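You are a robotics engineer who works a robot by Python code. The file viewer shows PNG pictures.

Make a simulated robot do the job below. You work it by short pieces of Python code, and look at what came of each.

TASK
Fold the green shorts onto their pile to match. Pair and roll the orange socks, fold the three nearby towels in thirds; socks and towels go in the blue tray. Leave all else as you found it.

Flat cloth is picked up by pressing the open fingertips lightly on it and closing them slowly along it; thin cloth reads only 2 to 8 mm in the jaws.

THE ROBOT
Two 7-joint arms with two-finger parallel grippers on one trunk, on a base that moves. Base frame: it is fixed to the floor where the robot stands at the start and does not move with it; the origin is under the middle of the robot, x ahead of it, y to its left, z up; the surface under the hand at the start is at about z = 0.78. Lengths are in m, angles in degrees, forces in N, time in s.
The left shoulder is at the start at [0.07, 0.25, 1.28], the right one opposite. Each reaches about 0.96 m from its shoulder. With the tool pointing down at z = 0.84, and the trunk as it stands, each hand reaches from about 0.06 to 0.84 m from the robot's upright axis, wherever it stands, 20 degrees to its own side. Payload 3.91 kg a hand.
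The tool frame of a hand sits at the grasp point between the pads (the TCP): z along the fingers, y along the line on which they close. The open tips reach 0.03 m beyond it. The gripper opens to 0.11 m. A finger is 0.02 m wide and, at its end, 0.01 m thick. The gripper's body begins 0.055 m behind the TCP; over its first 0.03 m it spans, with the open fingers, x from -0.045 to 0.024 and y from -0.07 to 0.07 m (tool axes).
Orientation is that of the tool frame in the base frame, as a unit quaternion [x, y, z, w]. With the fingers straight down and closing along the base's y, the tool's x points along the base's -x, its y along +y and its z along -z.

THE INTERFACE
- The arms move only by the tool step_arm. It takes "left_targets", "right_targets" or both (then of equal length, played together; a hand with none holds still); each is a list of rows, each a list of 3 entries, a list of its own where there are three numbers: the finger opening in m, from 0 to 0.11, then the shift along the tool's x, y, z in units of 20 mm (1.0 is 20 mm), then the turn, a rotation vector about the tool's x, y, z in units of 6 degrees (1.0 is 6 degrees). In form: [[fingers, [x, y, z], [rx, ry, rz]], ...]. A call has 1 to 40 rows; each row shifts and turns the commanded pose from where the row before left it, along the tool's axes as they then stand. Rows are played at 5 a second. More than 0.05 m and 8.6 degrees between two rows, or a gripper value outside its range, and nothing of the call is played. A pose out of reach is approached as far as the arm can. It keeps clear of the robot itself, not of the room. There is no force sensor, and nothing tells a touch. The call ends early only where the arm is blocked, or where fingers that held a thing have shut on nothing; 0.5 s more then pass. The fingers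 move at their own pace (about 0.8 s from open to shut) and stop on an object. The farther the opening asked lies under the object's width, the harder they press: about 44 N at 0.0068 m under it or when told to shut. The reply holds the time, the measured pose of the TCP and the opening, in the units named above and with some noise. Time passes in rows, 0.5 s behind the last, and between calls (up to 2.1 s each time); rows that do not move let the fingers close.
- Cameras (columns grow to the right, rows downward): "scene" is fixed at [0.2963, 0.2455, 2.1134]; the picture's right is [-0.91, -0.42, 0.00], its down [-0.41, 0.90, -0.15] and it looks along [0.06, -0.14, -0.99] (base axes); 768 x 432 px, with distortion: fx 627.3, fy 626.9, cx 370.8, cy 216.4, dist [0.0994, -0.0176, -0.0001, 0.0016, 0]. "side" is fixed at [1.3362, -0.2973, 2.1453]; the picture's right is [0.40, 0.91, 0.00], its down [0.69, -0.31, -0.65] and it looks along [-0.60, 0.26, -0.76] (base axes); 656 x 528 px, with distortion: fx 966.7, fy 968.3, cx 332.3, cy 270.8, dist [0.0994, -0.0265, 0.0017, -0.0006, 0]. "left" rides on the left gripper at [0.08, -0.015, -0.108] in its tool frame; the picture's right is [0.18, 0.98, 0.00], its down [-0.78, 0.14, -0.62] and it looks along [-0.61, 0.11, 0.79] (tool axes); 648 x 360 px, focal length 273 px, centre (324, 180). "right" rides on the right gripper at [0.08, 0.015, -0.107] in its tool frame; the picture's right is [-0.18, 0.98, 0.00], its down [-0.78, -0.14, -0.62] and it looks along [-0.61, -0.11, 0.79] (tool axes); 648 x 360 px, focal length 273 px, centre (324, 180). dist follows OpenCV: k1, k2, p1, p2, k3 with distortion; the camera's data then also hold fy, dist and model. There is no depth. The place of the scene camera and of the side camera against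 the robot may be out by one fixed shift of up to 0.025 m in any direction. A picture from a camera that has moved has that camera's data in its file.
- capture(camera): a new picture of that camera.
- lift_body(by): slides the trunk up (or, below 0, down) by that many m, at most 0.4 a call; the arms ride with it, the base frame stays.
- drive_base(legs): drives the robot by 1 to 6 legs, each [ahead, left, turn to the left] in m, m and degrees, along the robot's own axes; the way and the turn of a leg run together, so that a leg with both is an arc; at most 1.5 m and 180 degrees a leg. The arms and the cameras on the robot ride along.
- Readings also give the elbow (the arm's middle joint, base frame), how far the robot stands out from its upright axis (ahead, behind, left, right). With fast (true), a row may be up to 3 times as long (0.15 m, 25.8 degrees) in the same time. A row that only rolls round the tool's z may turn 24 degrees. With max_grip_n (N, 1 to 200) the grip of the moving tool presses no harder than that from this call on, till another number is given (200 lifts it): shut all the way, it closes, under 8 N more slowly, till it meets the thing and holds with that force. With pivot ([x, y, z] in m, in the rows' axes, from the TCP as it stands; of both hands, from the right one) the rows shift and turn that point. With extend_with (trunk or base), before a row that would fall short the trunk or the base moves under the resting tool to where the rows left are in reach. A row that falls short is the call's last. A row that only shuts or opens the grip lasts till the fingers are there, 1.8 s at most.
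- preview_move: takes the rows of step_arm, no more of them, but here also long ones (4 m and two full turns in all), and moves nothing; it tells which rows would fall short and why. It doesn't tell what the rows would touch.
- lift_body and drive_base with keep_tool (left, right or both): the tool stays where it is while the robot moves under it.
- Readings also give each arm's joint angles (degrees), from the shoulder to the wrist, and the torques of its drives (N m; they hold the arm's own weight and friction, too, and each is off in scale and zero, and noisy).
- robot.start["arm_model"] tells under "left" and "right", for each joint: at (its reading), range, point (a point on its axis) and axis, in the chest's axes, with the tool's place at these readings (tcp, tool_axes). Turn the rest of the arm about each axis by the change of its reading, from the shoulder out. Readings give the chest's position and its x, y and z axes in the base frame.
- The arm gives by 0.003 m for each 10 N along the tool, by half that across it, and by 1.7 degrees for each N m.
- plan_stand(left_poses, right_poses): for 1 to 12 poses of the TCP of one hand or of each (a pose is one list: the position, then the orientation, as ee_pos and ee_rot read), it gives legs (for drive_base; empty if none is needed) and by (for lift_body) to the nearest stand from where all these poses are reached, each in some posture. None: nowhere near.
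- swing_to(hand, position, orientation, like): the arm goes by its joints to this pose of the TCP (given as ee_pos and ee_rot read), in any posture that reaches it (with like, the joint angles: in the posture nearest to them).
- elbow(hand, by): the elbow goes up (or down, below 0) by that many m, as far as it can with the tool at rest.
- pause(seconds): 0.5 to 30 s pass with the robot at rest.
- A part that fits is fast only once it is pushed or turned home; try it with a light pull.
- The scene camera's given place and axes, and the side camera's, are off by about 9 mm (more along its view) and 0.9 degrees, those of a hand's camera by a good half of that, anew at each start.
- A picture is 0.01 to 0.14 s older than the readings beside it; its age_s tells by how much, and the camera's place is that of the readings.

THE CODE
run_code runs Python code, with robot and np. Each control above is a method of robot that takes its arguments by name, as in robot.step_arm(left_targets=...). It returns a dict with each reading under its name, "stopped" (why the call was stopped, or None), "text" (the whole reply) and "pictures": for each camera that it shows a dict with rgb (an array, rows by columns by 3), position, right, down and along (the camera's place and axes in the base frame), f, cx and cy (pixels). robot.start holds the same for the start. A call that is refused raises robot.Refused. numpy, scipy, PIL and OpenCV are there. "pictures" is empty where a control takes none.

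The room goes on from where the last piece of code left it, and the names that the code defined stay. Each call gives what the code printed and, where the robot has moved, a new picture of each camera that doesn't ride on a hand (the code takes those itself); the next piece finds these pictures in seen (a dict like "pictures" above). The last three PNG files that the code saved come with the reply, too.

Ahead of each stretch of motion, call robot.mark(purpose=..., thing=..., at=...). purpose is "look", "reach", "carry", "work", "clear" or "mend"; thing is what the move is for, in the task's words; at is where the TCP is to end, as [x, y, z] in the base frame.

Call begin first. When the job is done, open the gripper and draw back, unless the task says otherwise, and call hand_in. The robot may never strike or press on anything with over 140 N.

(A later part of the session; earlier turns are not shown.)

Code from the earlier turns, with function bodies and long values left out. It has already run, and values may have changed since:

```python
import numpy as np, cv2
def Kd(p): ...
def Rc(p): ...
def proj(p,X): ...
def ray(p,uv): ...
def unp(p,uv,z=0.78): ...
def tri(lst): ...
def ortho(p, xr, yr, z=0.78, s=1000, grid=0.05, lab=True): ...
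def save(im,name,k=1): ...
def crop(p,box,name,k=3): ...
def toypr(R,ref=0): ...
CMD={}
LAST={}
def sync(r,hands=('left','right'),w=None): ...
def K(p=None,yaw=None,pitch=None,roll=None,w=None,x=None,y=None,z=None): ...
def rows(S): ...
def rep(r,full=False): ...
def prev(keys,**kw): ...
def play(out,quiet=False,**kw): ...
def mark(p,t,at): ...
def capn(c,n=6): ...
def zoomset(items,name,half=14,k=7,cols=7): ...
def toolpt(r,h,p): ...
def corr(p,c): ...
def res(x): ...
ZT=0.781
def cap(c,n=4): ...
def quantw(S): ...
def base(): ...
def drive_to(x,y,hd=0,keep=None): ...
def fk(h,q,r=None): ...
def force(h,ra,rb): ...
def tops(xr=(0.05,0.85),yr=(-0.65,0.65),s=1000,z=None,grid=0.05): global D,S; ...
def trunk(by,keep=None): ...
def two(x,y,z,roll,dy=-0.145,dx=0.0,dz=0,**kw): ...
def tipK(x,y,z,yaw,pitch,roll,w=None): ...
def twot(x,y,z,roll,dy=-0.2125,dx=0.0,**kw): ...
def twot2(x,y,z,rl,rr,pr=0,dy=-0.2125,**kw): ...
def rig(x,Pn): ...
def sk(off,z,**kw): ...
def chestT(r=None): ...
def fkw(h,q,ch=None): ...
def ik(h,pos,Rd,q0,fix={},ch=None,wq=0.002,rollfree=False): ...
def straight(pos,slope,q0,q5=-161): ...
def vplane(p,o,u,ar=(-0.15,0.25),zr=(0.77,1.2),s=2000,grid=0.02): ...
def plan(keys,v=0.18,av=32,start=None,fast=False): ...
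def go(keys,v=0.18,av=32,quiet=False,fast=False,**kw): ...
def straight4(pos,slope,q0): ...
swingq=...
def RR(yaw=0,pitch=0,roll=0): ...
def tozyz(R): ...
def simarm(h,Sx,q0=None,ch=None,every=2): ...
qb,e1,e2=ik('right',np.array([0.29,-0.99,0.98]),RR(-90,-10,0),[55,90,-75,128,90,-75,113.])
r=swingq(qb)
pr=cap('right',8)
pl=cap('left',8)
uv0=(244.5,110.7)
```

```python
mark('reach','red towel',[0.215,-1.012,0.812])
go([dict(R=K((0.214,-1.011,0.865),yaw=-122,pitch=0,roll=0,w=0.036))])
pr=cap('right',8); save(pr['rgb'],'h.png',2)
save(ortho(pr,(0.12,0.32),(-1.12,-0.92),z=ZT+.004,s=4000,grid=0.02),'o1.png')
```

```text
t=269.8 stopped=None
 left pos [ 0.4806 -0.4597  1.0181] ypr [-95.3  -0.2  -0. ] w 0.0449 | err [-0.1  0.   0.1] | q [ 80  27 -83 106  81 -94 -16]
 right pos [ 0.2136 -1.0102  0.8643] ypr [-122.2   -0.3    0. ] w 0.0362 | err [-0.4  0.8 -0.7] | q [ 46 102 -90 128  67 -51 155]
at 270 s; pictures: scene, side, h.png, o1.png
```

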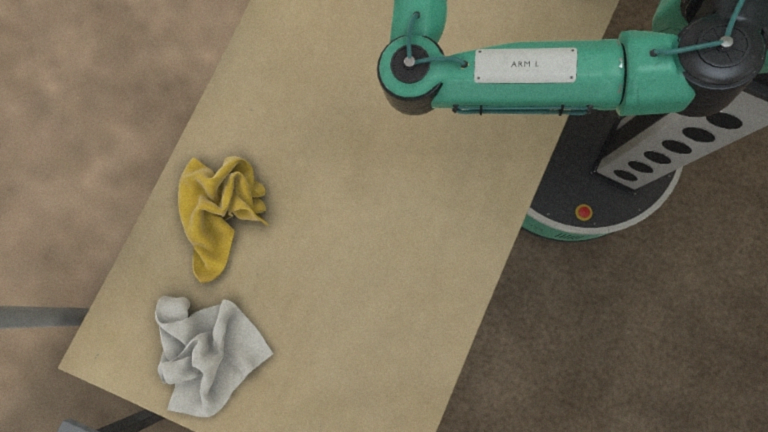

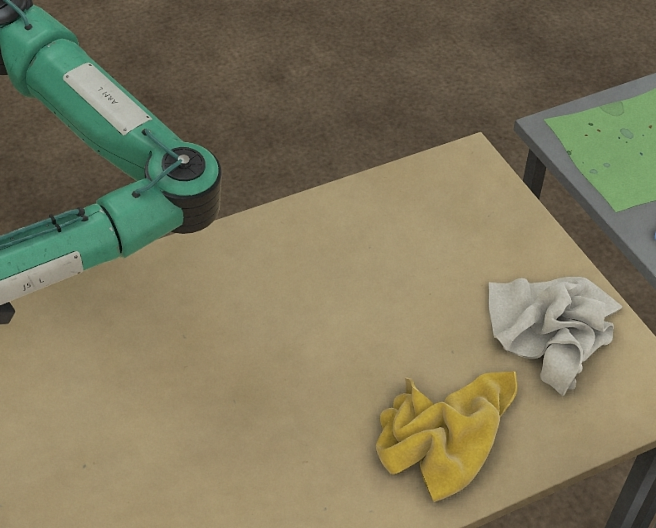

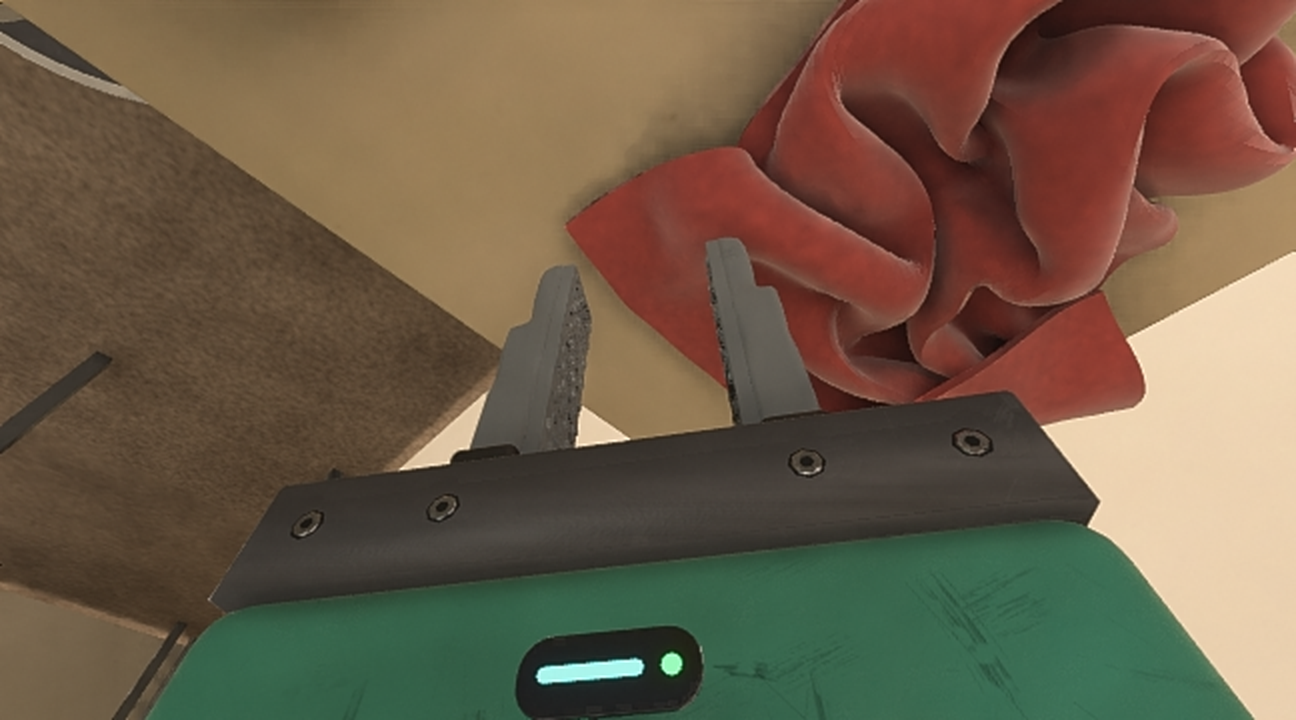

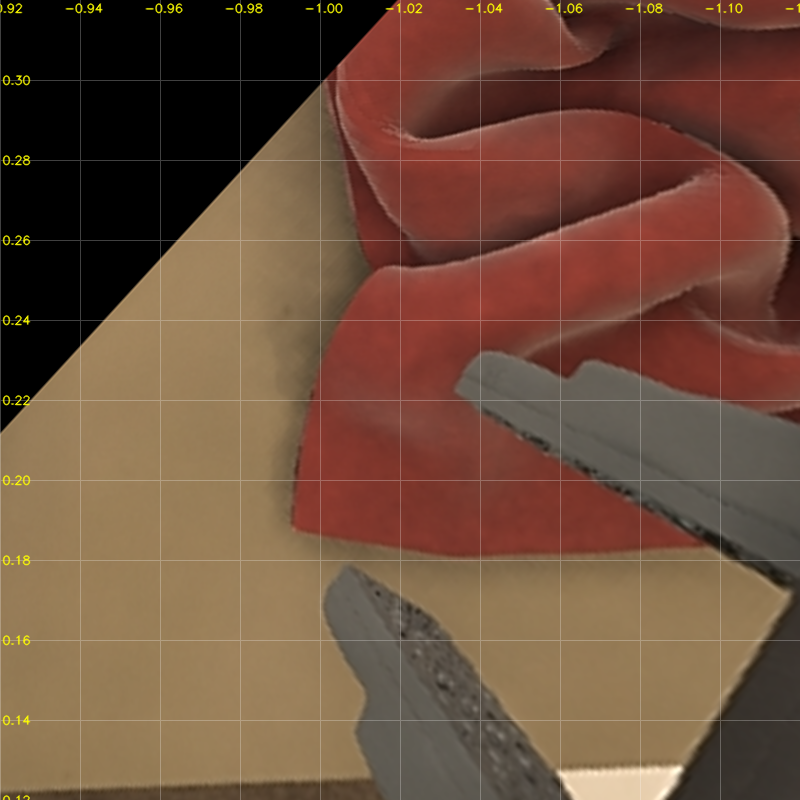

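```python
go([dict(R=K((0.208,-1.0115,0.825)),v=0.1),dict(R=K((0.208,-1.0115,0.8105)),v=0.04,stop=True)])
ez=LAST['right_ee_pos'][2]-CMD['right'][2]; print(ez)
```

```text
t=271.0 stopped=None
 left pos [ 0.4802 -0.4593  1.0179] ypr [-95.3  -0.2  -0. ] w 0.0449 | err [-0.5  0.4 -0.1] | q [ 80  27 -83 106  81 -94 -16]
 right pos [ 0.2078 -1.0107  0.8135] ypr [-122.1   -0.2    0.3] w 0.0362 | err [-0.2  0.8  3. ] | q [ 43  97 -94 123  60 -46 159]
0.0030000000000000027
at 271 s; pictures: scene, side
```

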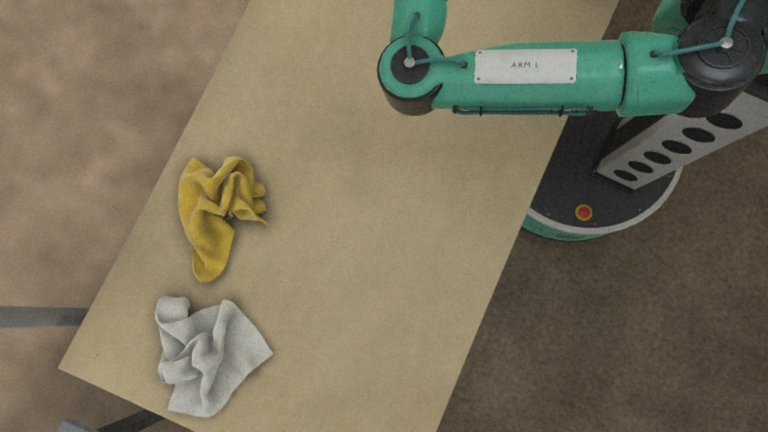

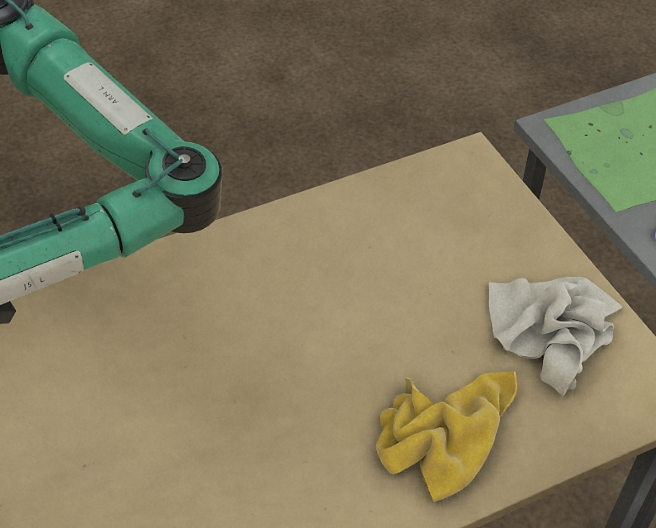

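```python
mark('work','red towel',[0.208,-1.0115,0.8105])
go([dict(R=K(w=0.0),t=1.4),dict(R=K(w=0.0),t=0.2)])
mark('carry','red towel',[0.26,-1.04,0.95])
go([dict(R=K((0.215,-1.02,0.86)),v=0.12),dict(R=K((0.26,-1.04,0.96),yaw=-110))])
pr=cap('right',4); save(pr['rgb'],'h.png',2)
```

```text
t=273.6 stopped=None
 left pos [ 0.4803 -0.4595  1.018 ] ypr [-95.3  -0.2  -0. ] w 0.0449 | err [-0.4  0.2  0. ] | q [ 80  27 -83 106  81 -94 -16]
 right pos [ 0.2081 -1.0106  0.8136] ypr [-122.1   -0.     0.2] w 0.0041 | err [0.1 0.9 3.1] | q [ 43  97 -94 123  60 -46 160]
t=275.3 stopped=None
 left pos [ 0.4807 -0.4598  1.0182] ypr [-95.3  -0.2  -0. ] w 0.0449 | err [ 0.  -0.1  0.2] | q [ 80  27 -83 106  81 -94 -16]
 right pos [ 0.2598 -1.0401  0.9604] ypr [-1.105e+02 -1.000e-01 -1.000e-01] w 0.0041 | err [-0.2 -0.1  0.4] | q [ 53 106 -78 126  84 -66 132]
at 275 s; pictures: scene, side, h.png
```

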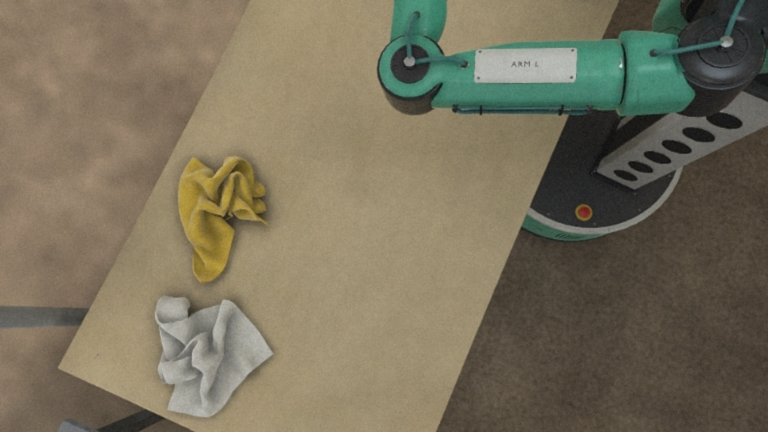

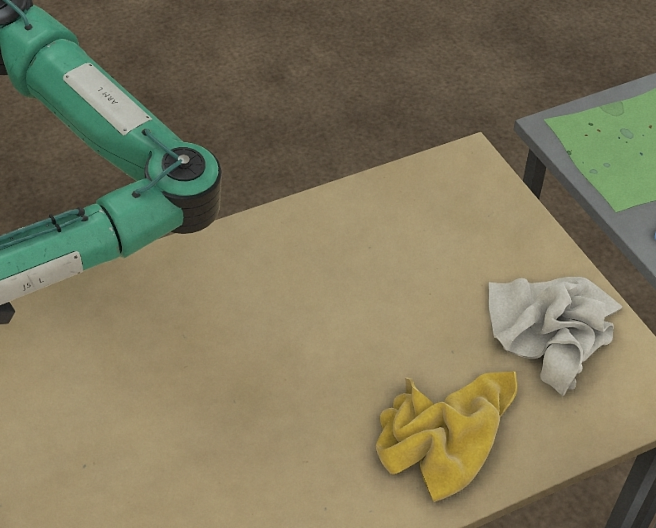

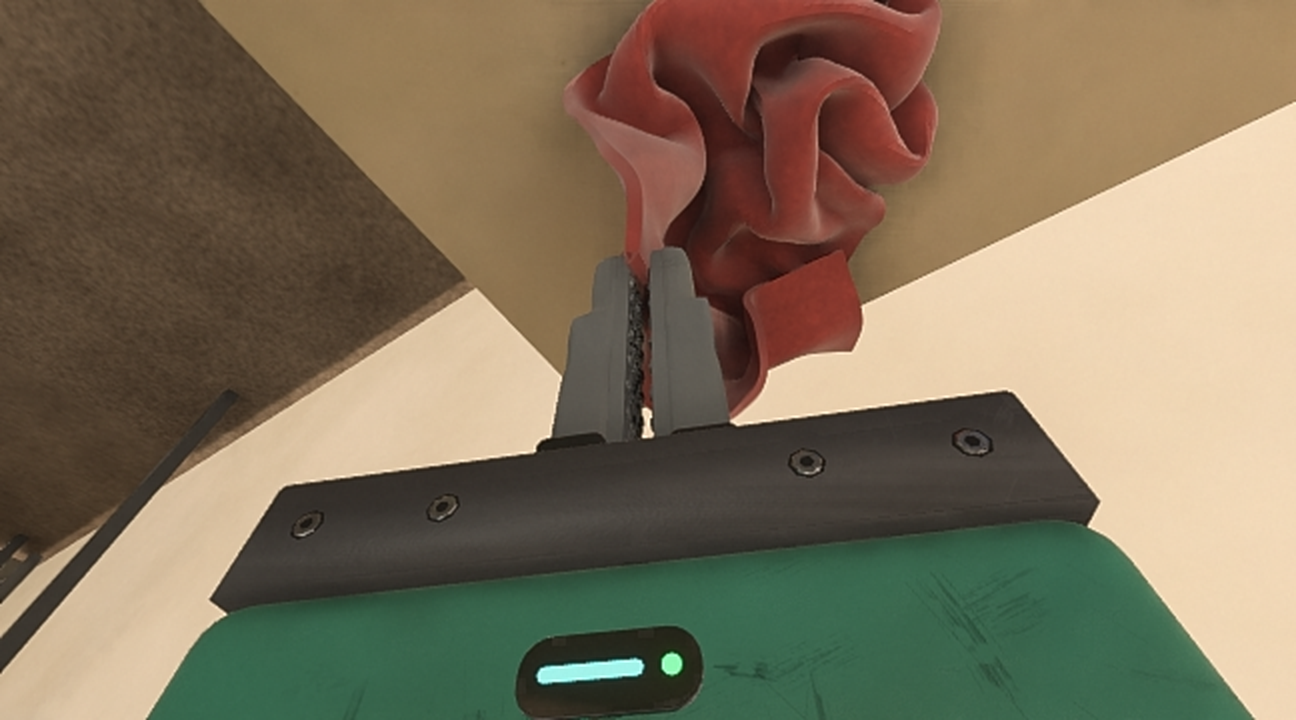

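```python
k=[dict(R=K((0.33,-1.05,1.16),yaw=-90,roll=20)),dict(R=K((0.42,-0.98,1.33),yaw=-85,roll=55),L=K((0.47,-0.25,1.0),yaw=-45))]
print(prev(k,v=0.22)['text'][:500])
simarm('right',plan(k,v=0.22)['right'])
```

```text
rows 15 step 1 every row is in reach
every row is in reach
0 [ 53 105 -77 126  84 -66 132] elbow [-0.06 -1.15  1.3 ] err 0.000 0.0
2 [ 56 107 -73 127  86 -69 126] elbow [-0.07 -1.14  1.31] err 0.000 0.0
4 [ 62 109 -64 127  92 -73 115] elbow [-0.09 -1.14  1.31] err 0.000 0.0
6 [ 67 109 -57 124  96 -76 108] elbow [-0.09 -1.14  1.3 ] err 0.000 0.0
8 [ 71 107 -52 123  97 -75 107] elbow [-0.08 -1.14  1.29] err 0.000 0.0
10 [ 74 103 -48 124  95 -72 110] elbow [-0.06 -1.15  1.28] err 0.000 0.0
12 [ 76 100 -45 124  91 -69 114] elbow [-0.04 -1.15  1.27] err 0.000 0.0
14 [ 77  97 -44 125  88 -67 117] elbow [-0.02 -1.16  1.27] err 0.000 0.0
15 [ 77  96 -43 125  87 -67 117] elbow [-0.02 -1.16  1.27] err 0.000 0.0
at 276 s; pictures: scene, side
```

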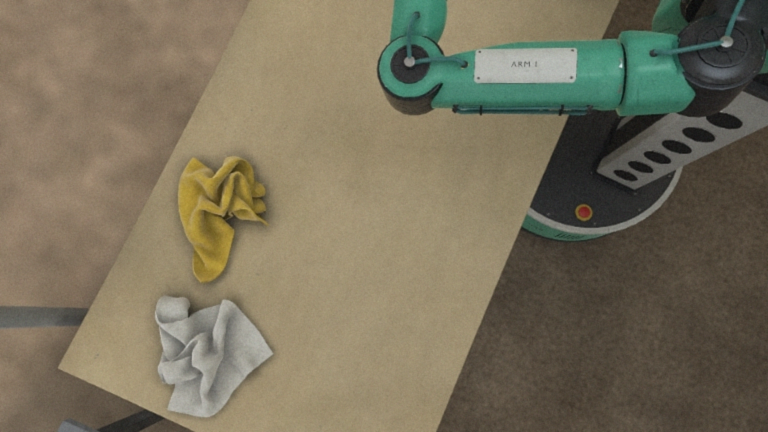

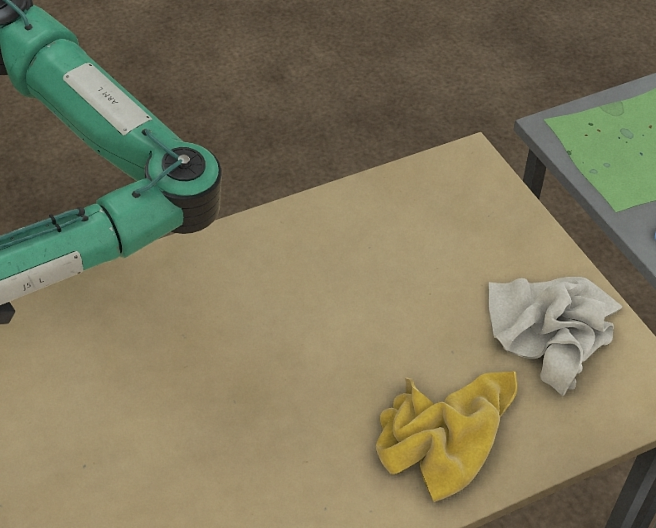

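```python
mark('carry','red towel',[0.42,-1.0,1.33])
k=[dict(R=K((0.33,-1.05,1.16),yaw=-90,roll=20)),dict(R=K((0.42,-1.0,1.33),yaw=-85,roll=55),L=K((0.47,-0.33,1.0),yaw=-90,pitch=40))]
r=prev(k,v=0.22); print(r['text'][:300])
if 'every row' in r['text']:
    go(k,v=0.22)
    pl=cap('left',4); pr=cap('right',4); save(np.vstack([pl['rgb'],pr['rgb']]),'h.png',2)
```

```text
rows 14 step 1 every row is in reach
every row is in reach
t=279.4 stopped=None
 left pos [ 0.4686 -0.3295  1.0006] ypr [-89.3  39.9  -0.2] w 0.0449 | err [-1.4  0.5  0.6] | q [ 59  60 -68 114 100 -60 -43]
 right pos [ 0.4209 -1.0012  1.33  ] ypr [-85.2  -0.2  54.7] w 0.0040 | err [ 0.9 -1.2  0. ] | q [ 76  99 -44 122  90 -64 113]
at 280 s; pictures: scene, side, h.png
```

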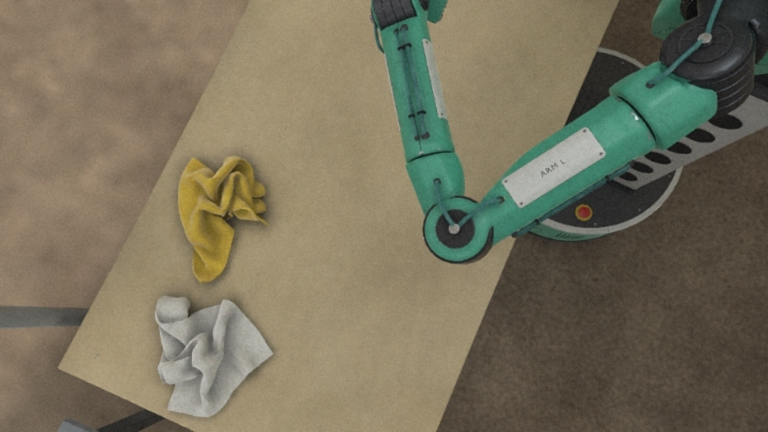

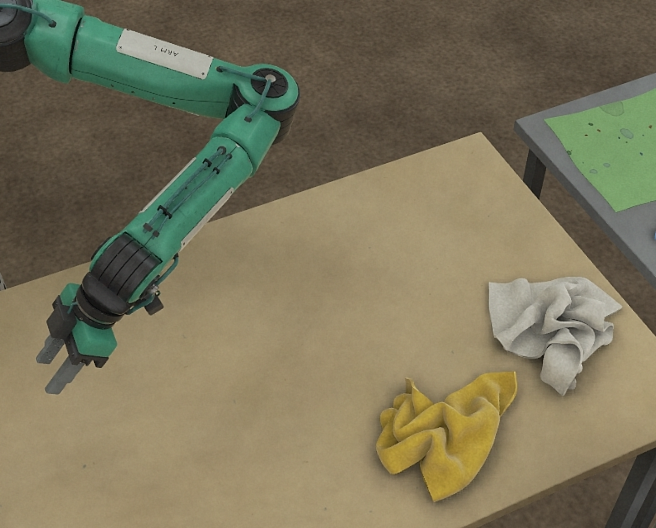

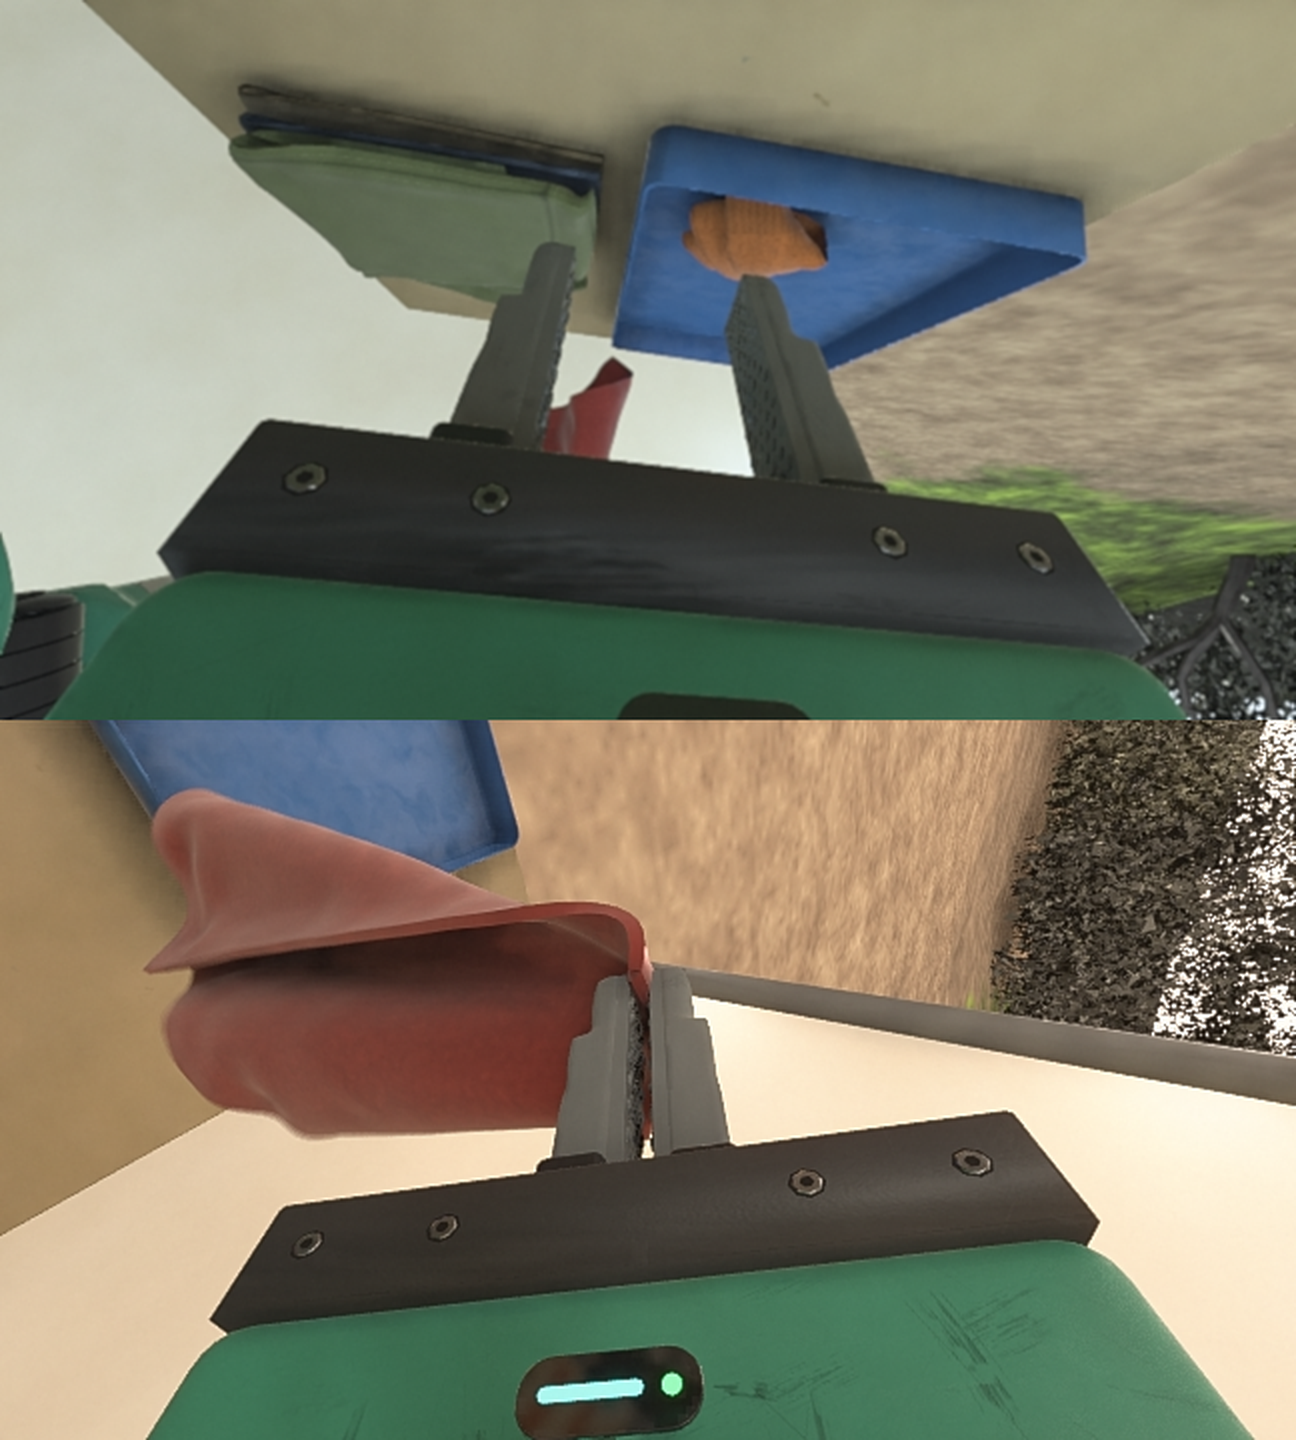

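```python
def unpy(p,uv,y):
    a=unp(p,[uv],0.0)[0]; o=np.array(p['position']); d=a-o
    return o+d*(y-o[1])/d[1]
print(unpy(pl,(307,179),-1.0),unpy(pl,(307,179),-0.95),unpy(pl,(307,179),-1.05))
zb=unpy(pl,(307,179),-1.03)[2]
if zb>0.855:
    mark('carry','red towel',[0.36,-0.70,1.33])
    drive_to(-0.11,-0.20)
    print(CMD)
```

```text
[ 0.49523206 -1.          0.8587427 ] [ 0.49254352 -0.95        0.86962036] [ 0.49792059 -1.05        0.84786505]
at 280 s; pictures: none, as the robot has not moved
```

```python
k=[dict(R=K((0.44,-0.92,1.36))),dict(R=K((0.49,-0.62,1.35),yaw=-80),L=K((0.47,-0.27,1.03),yaw=-90,pitch=60))]
r=prev(k,v=0.2); print(r['text'][:300])
if 'every row' in r['text']:
    mark('carry','red towel',[0.43,-0.32,1.35])
    go(k,v=0.2)
    drive_to(-0.11,-0.20)
    S=cap('scene');D=cap('side')
    pl=cap('left',4); pr=cap('right',4); save(np.vstack([pl['rgb'],pr['rgb']]),'h.png',2)
    print(CMD)
```

```text
rows 11 step 1 every row is in reach
every row is in reach
t=284.9 stopped=None
 left pos [ 0.4691 -0.2703  1.0295] ypr [-89.4  60.3  -0.3] w 0.0449 | err [-0.9 -0.3 -0.5] | q [ 47  68 -57 110 129 -56 -71]
 right pos [ 0.4916 -0.6211  1.3496] ypr [-80.2  -0.2  55.1] w 0.0040 | err [ 1.6 -1.1 -0.4] | q [  94   34  -56  124   58 -102  155]
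base [-0.1092, -0.2074, -0.1] chest [-0.1083, -0.206, 1.2493] out [0.58, 0.29, 0.7, 0.54]
t=287.4 stopped=None
 left pos [0.3994 0.0368 1.0294] ypr [-88.1  60.3  -0.1] w 0.0449 | err [0. 0. 0.] | q [ 47  68 -57 110 129 -56 -71]
 right pos [ 0.4302 -0.3143  1.3501] ypr [-79.   -0.1  55. ] w 0.0040 | err [0. 0. 0.] | q [  94   34  -56  124   58 -102  155]
{'left': array([ 3.99400000e-01,  3.68000000e-02,  1.02940000e+00, -8.81353936e+01,
        6.02725545e+01, -1.45565591e-01,  4.50000000e-02]), 'right': array([  0.4302    ,  -0.3143    ,   1.3501    , -78.95943317,
        -0.10733827,  55.0343791 ,   0.        ])}
at 288 s; pictures: scene, side, h.png
```

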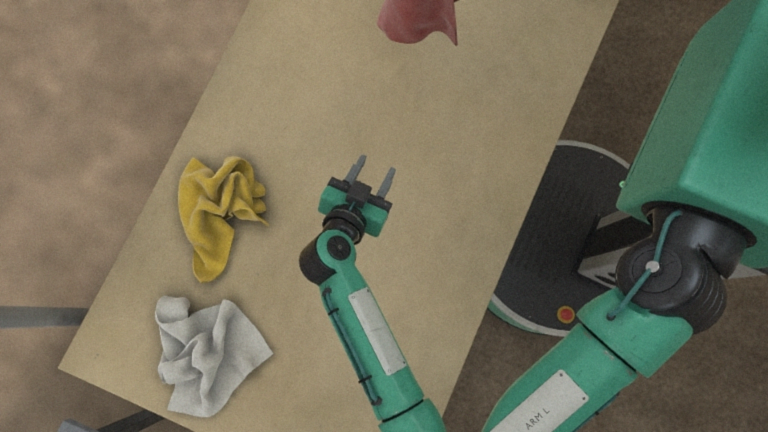

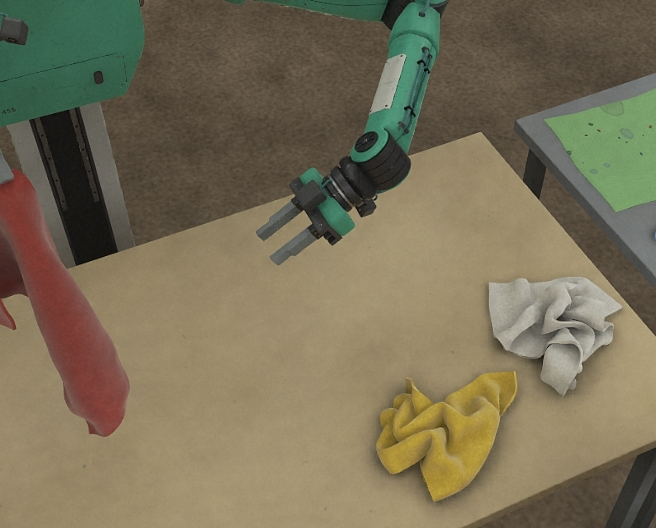

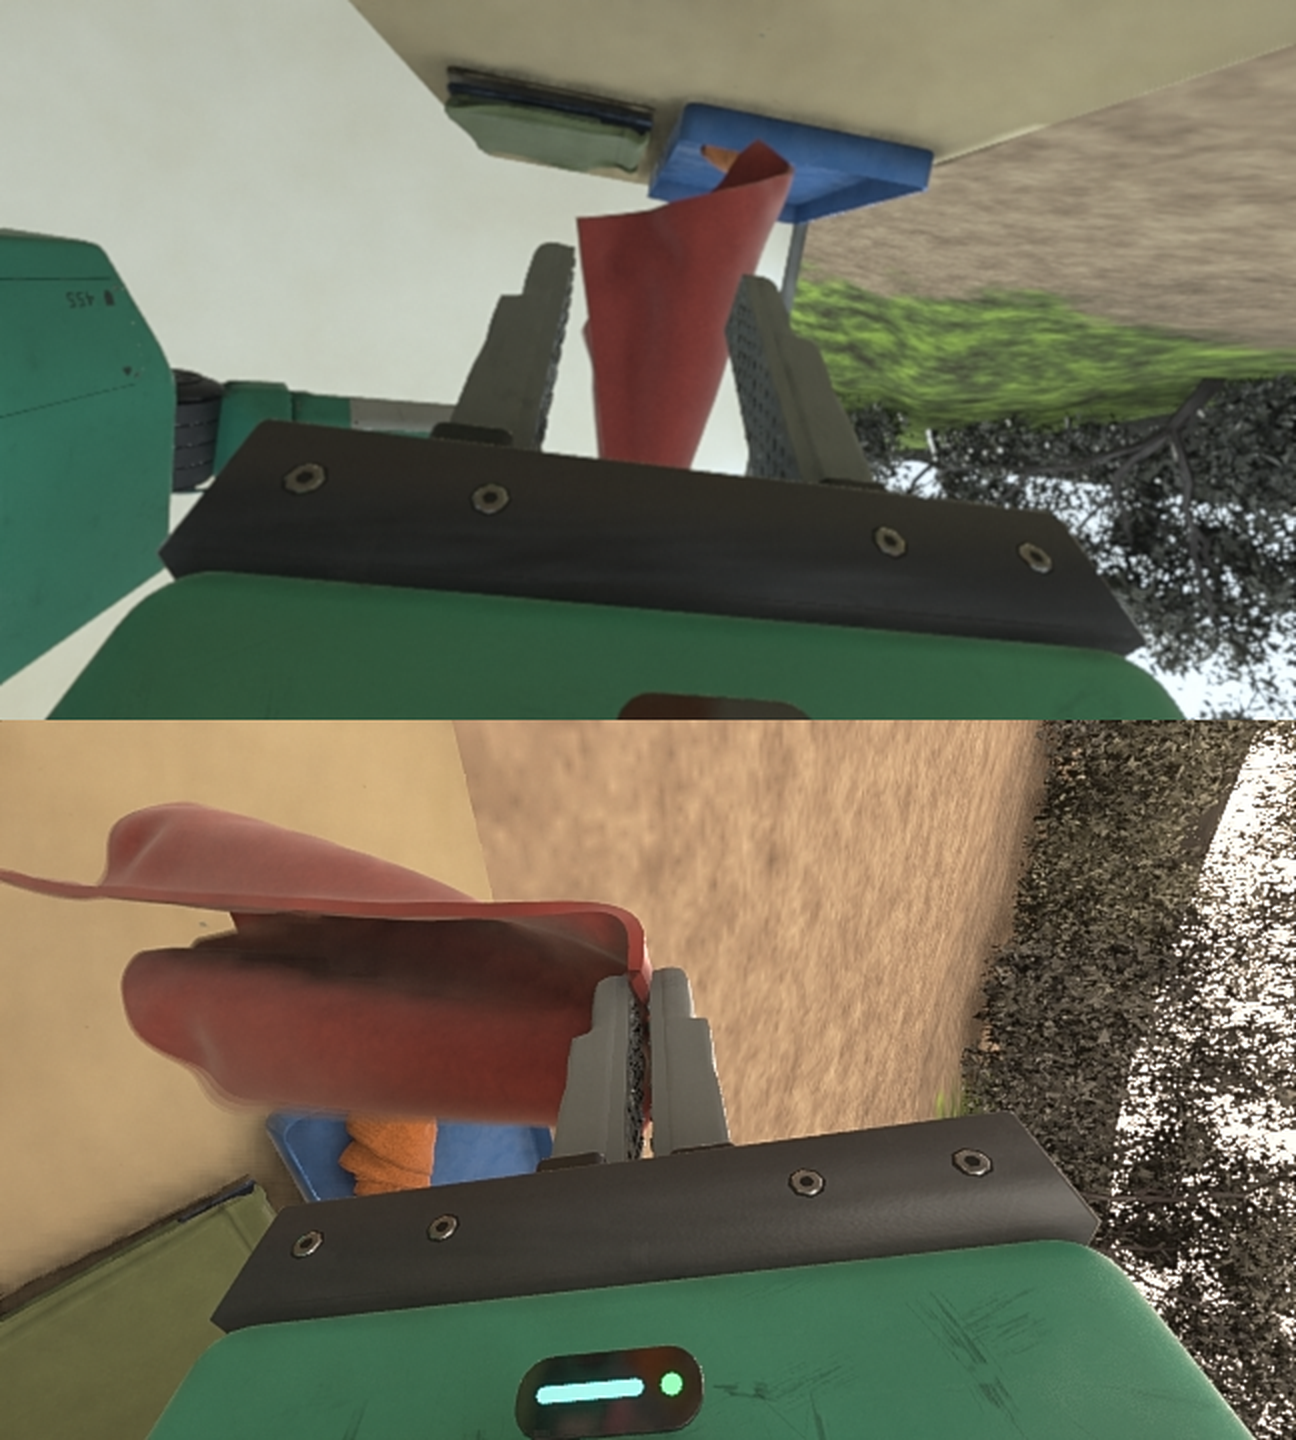

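```python
S=cap('scene');D=cap('side');pl=cap('left',4); pr=cap('right',4)
crop(S,(360,0,480,60),'c1.png',8)
crop(pl,(260,50,420,240),'c2.png',5)
save(pr['rgb'],'h.png',2)
```

```text
at 290 s; pictures: c1.png, c2.png, h.png
```

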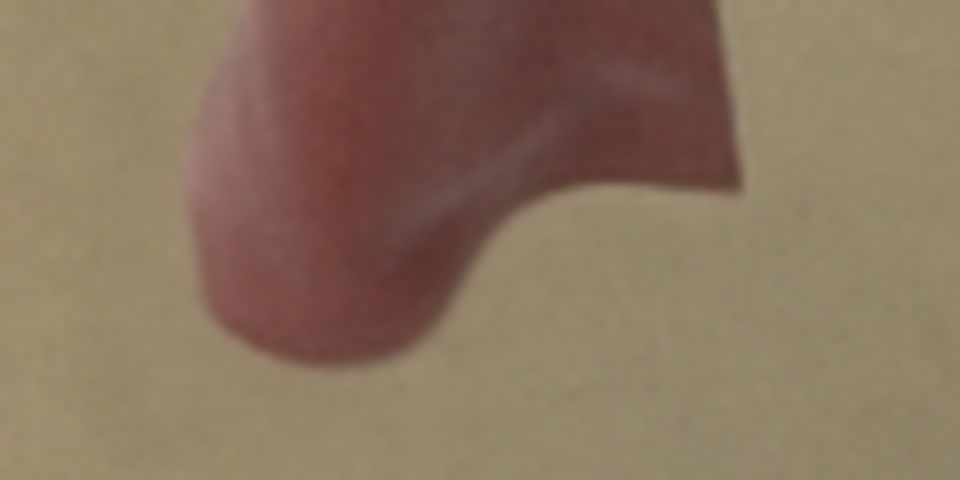

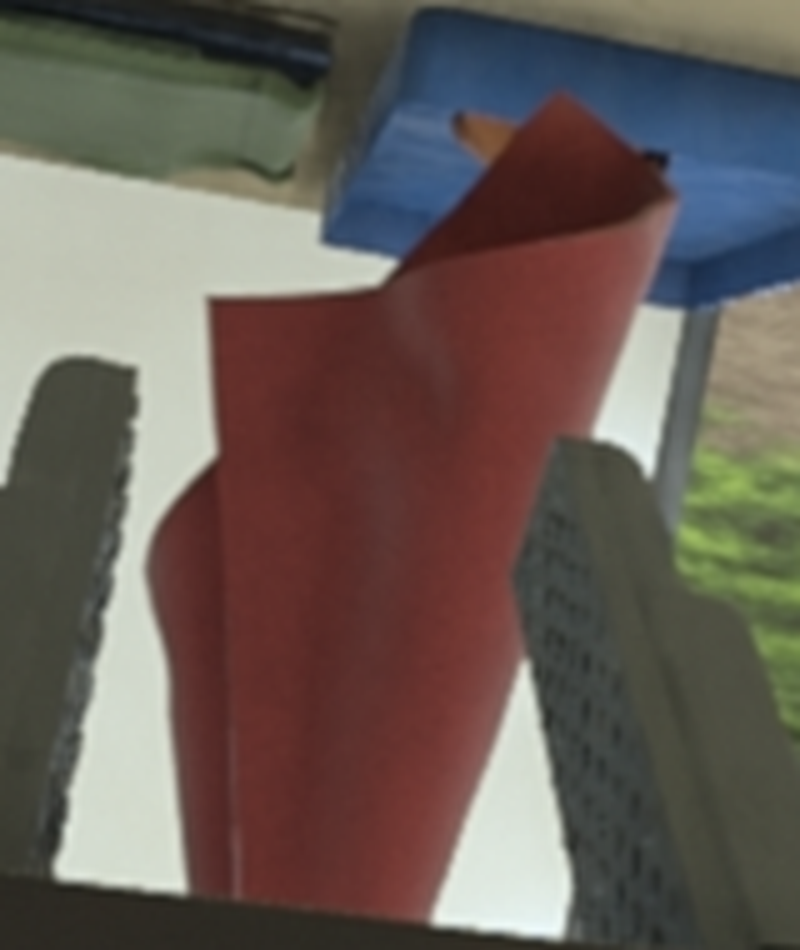

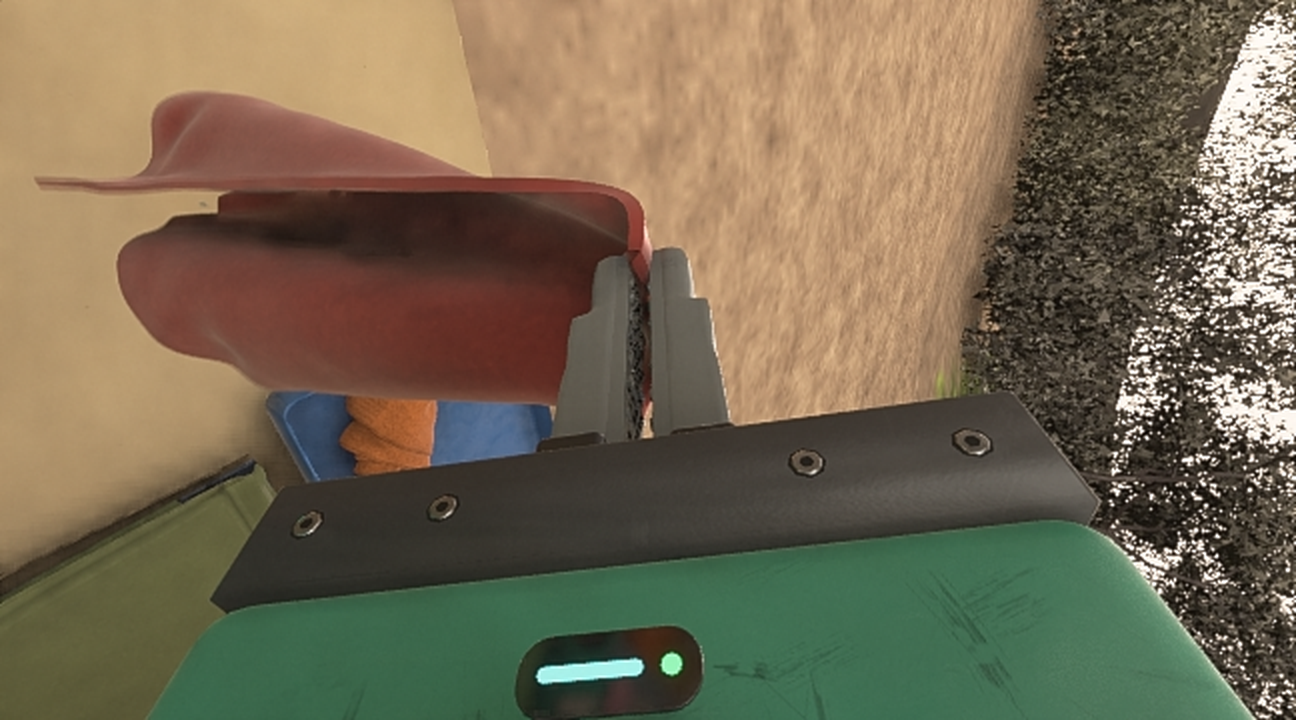

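```python
def redmask(im):
    im=im.astype(float); return (im[...,0]>1.45*im[...,1])&(im[...,0]>1.45*im[...,2])&(im[...,2]>0.75*im[...,1])
S=cap('scene');D=cap('side');pl=cap('left',4); pr=cap('right',4)
crop(S,(360,0,480,60),'c1.png',8)
crop(pl,(260,50,420,240),'c2.png',5)
crop(pr,(0,30,160,130),'c3.png',8)
print(tri([(S,(360+742/8,191/8)),(pl,(260+209/5,50+297/5)),(pr,(18,91))]))
```

```text
(array([ 0.3893809 , -0.29745591,  0.9710356 ]), array([0.0106, 0.0038, 0.009 ]))
at 293 s; pictures: c1.png, c2.png, c3.png
```

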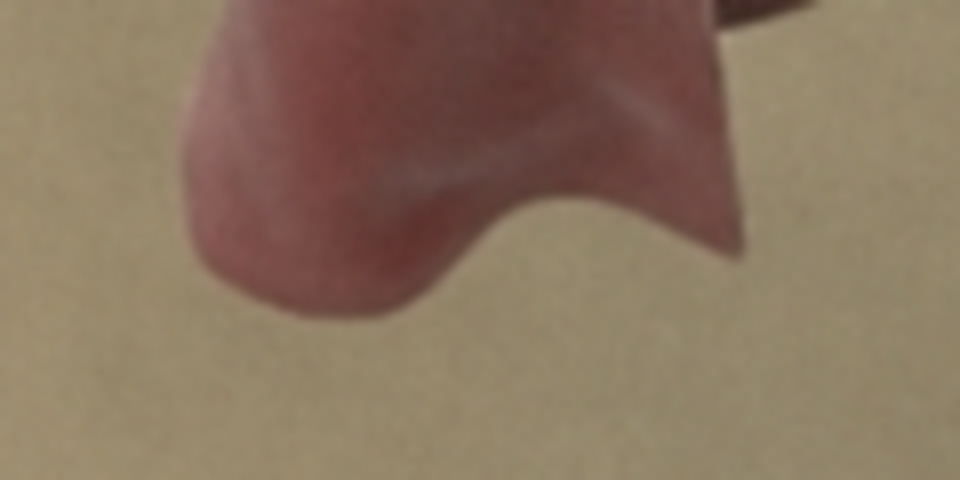

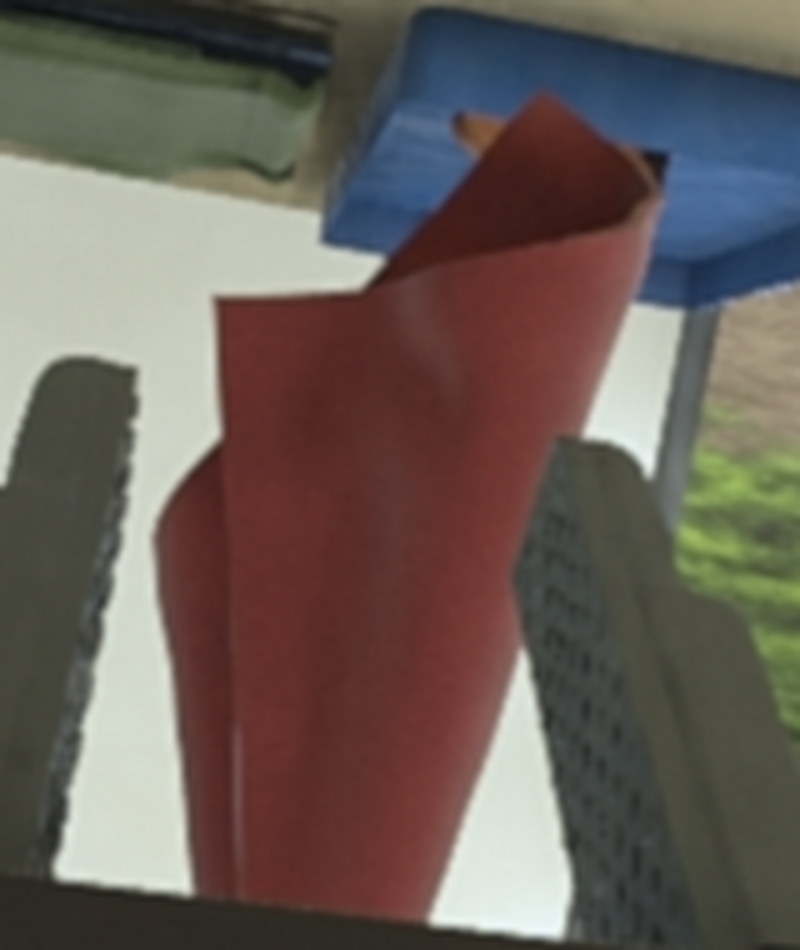

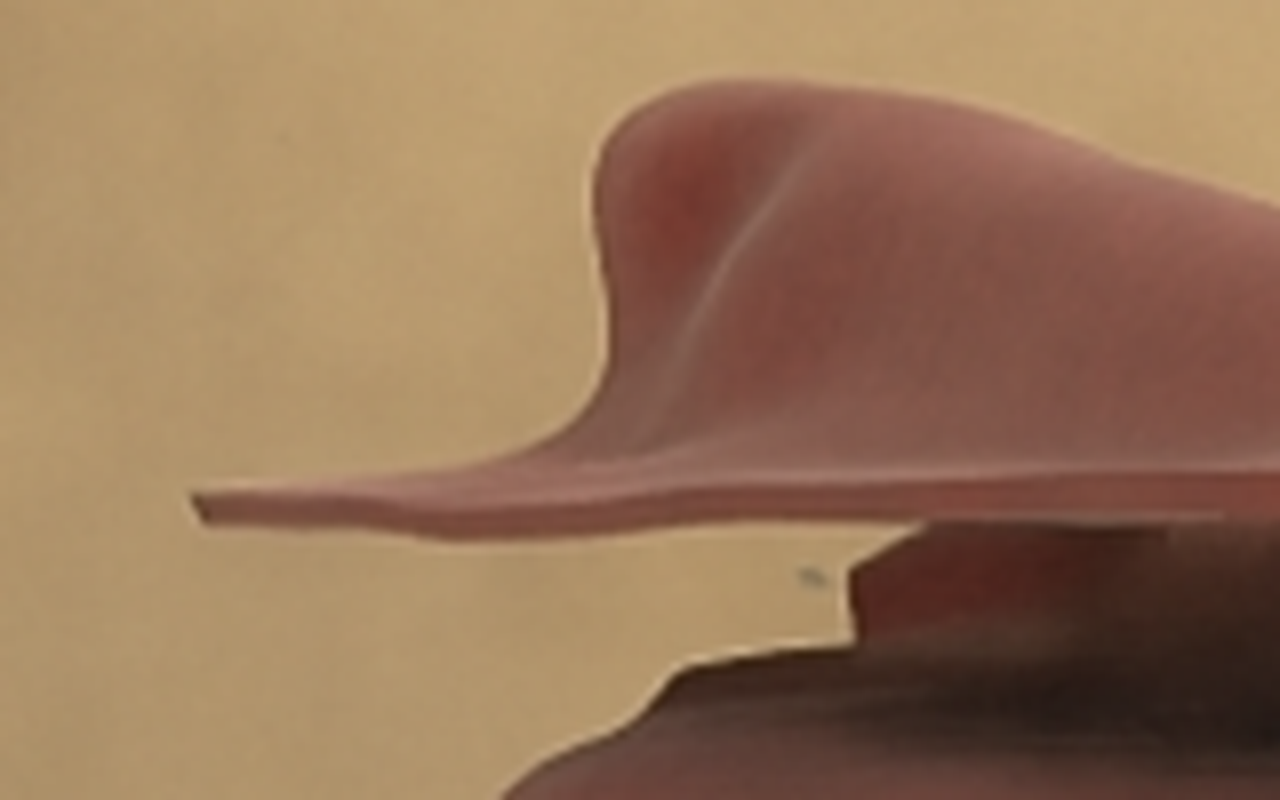

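```python
S=cap('scene');D=cap('side');pl=cap('left',4); pr=cap('right',4)
crop(D,(0,140,160,460),'c1.png',3)
crop(pl,(260,50,420,240),'c2.png',5)
crop(pr,(0,30,200,210),'c3.png',6)
print(tri([(pl,(260+545/5,50+92/5)),(D,(90,433))]))
```

```text
(array([ 0.50152436, -0.32288945,  0.87156001]), array([0.008, 0.008]))
at 295 s; pictures: c1.png, c2.png, c3.png
```

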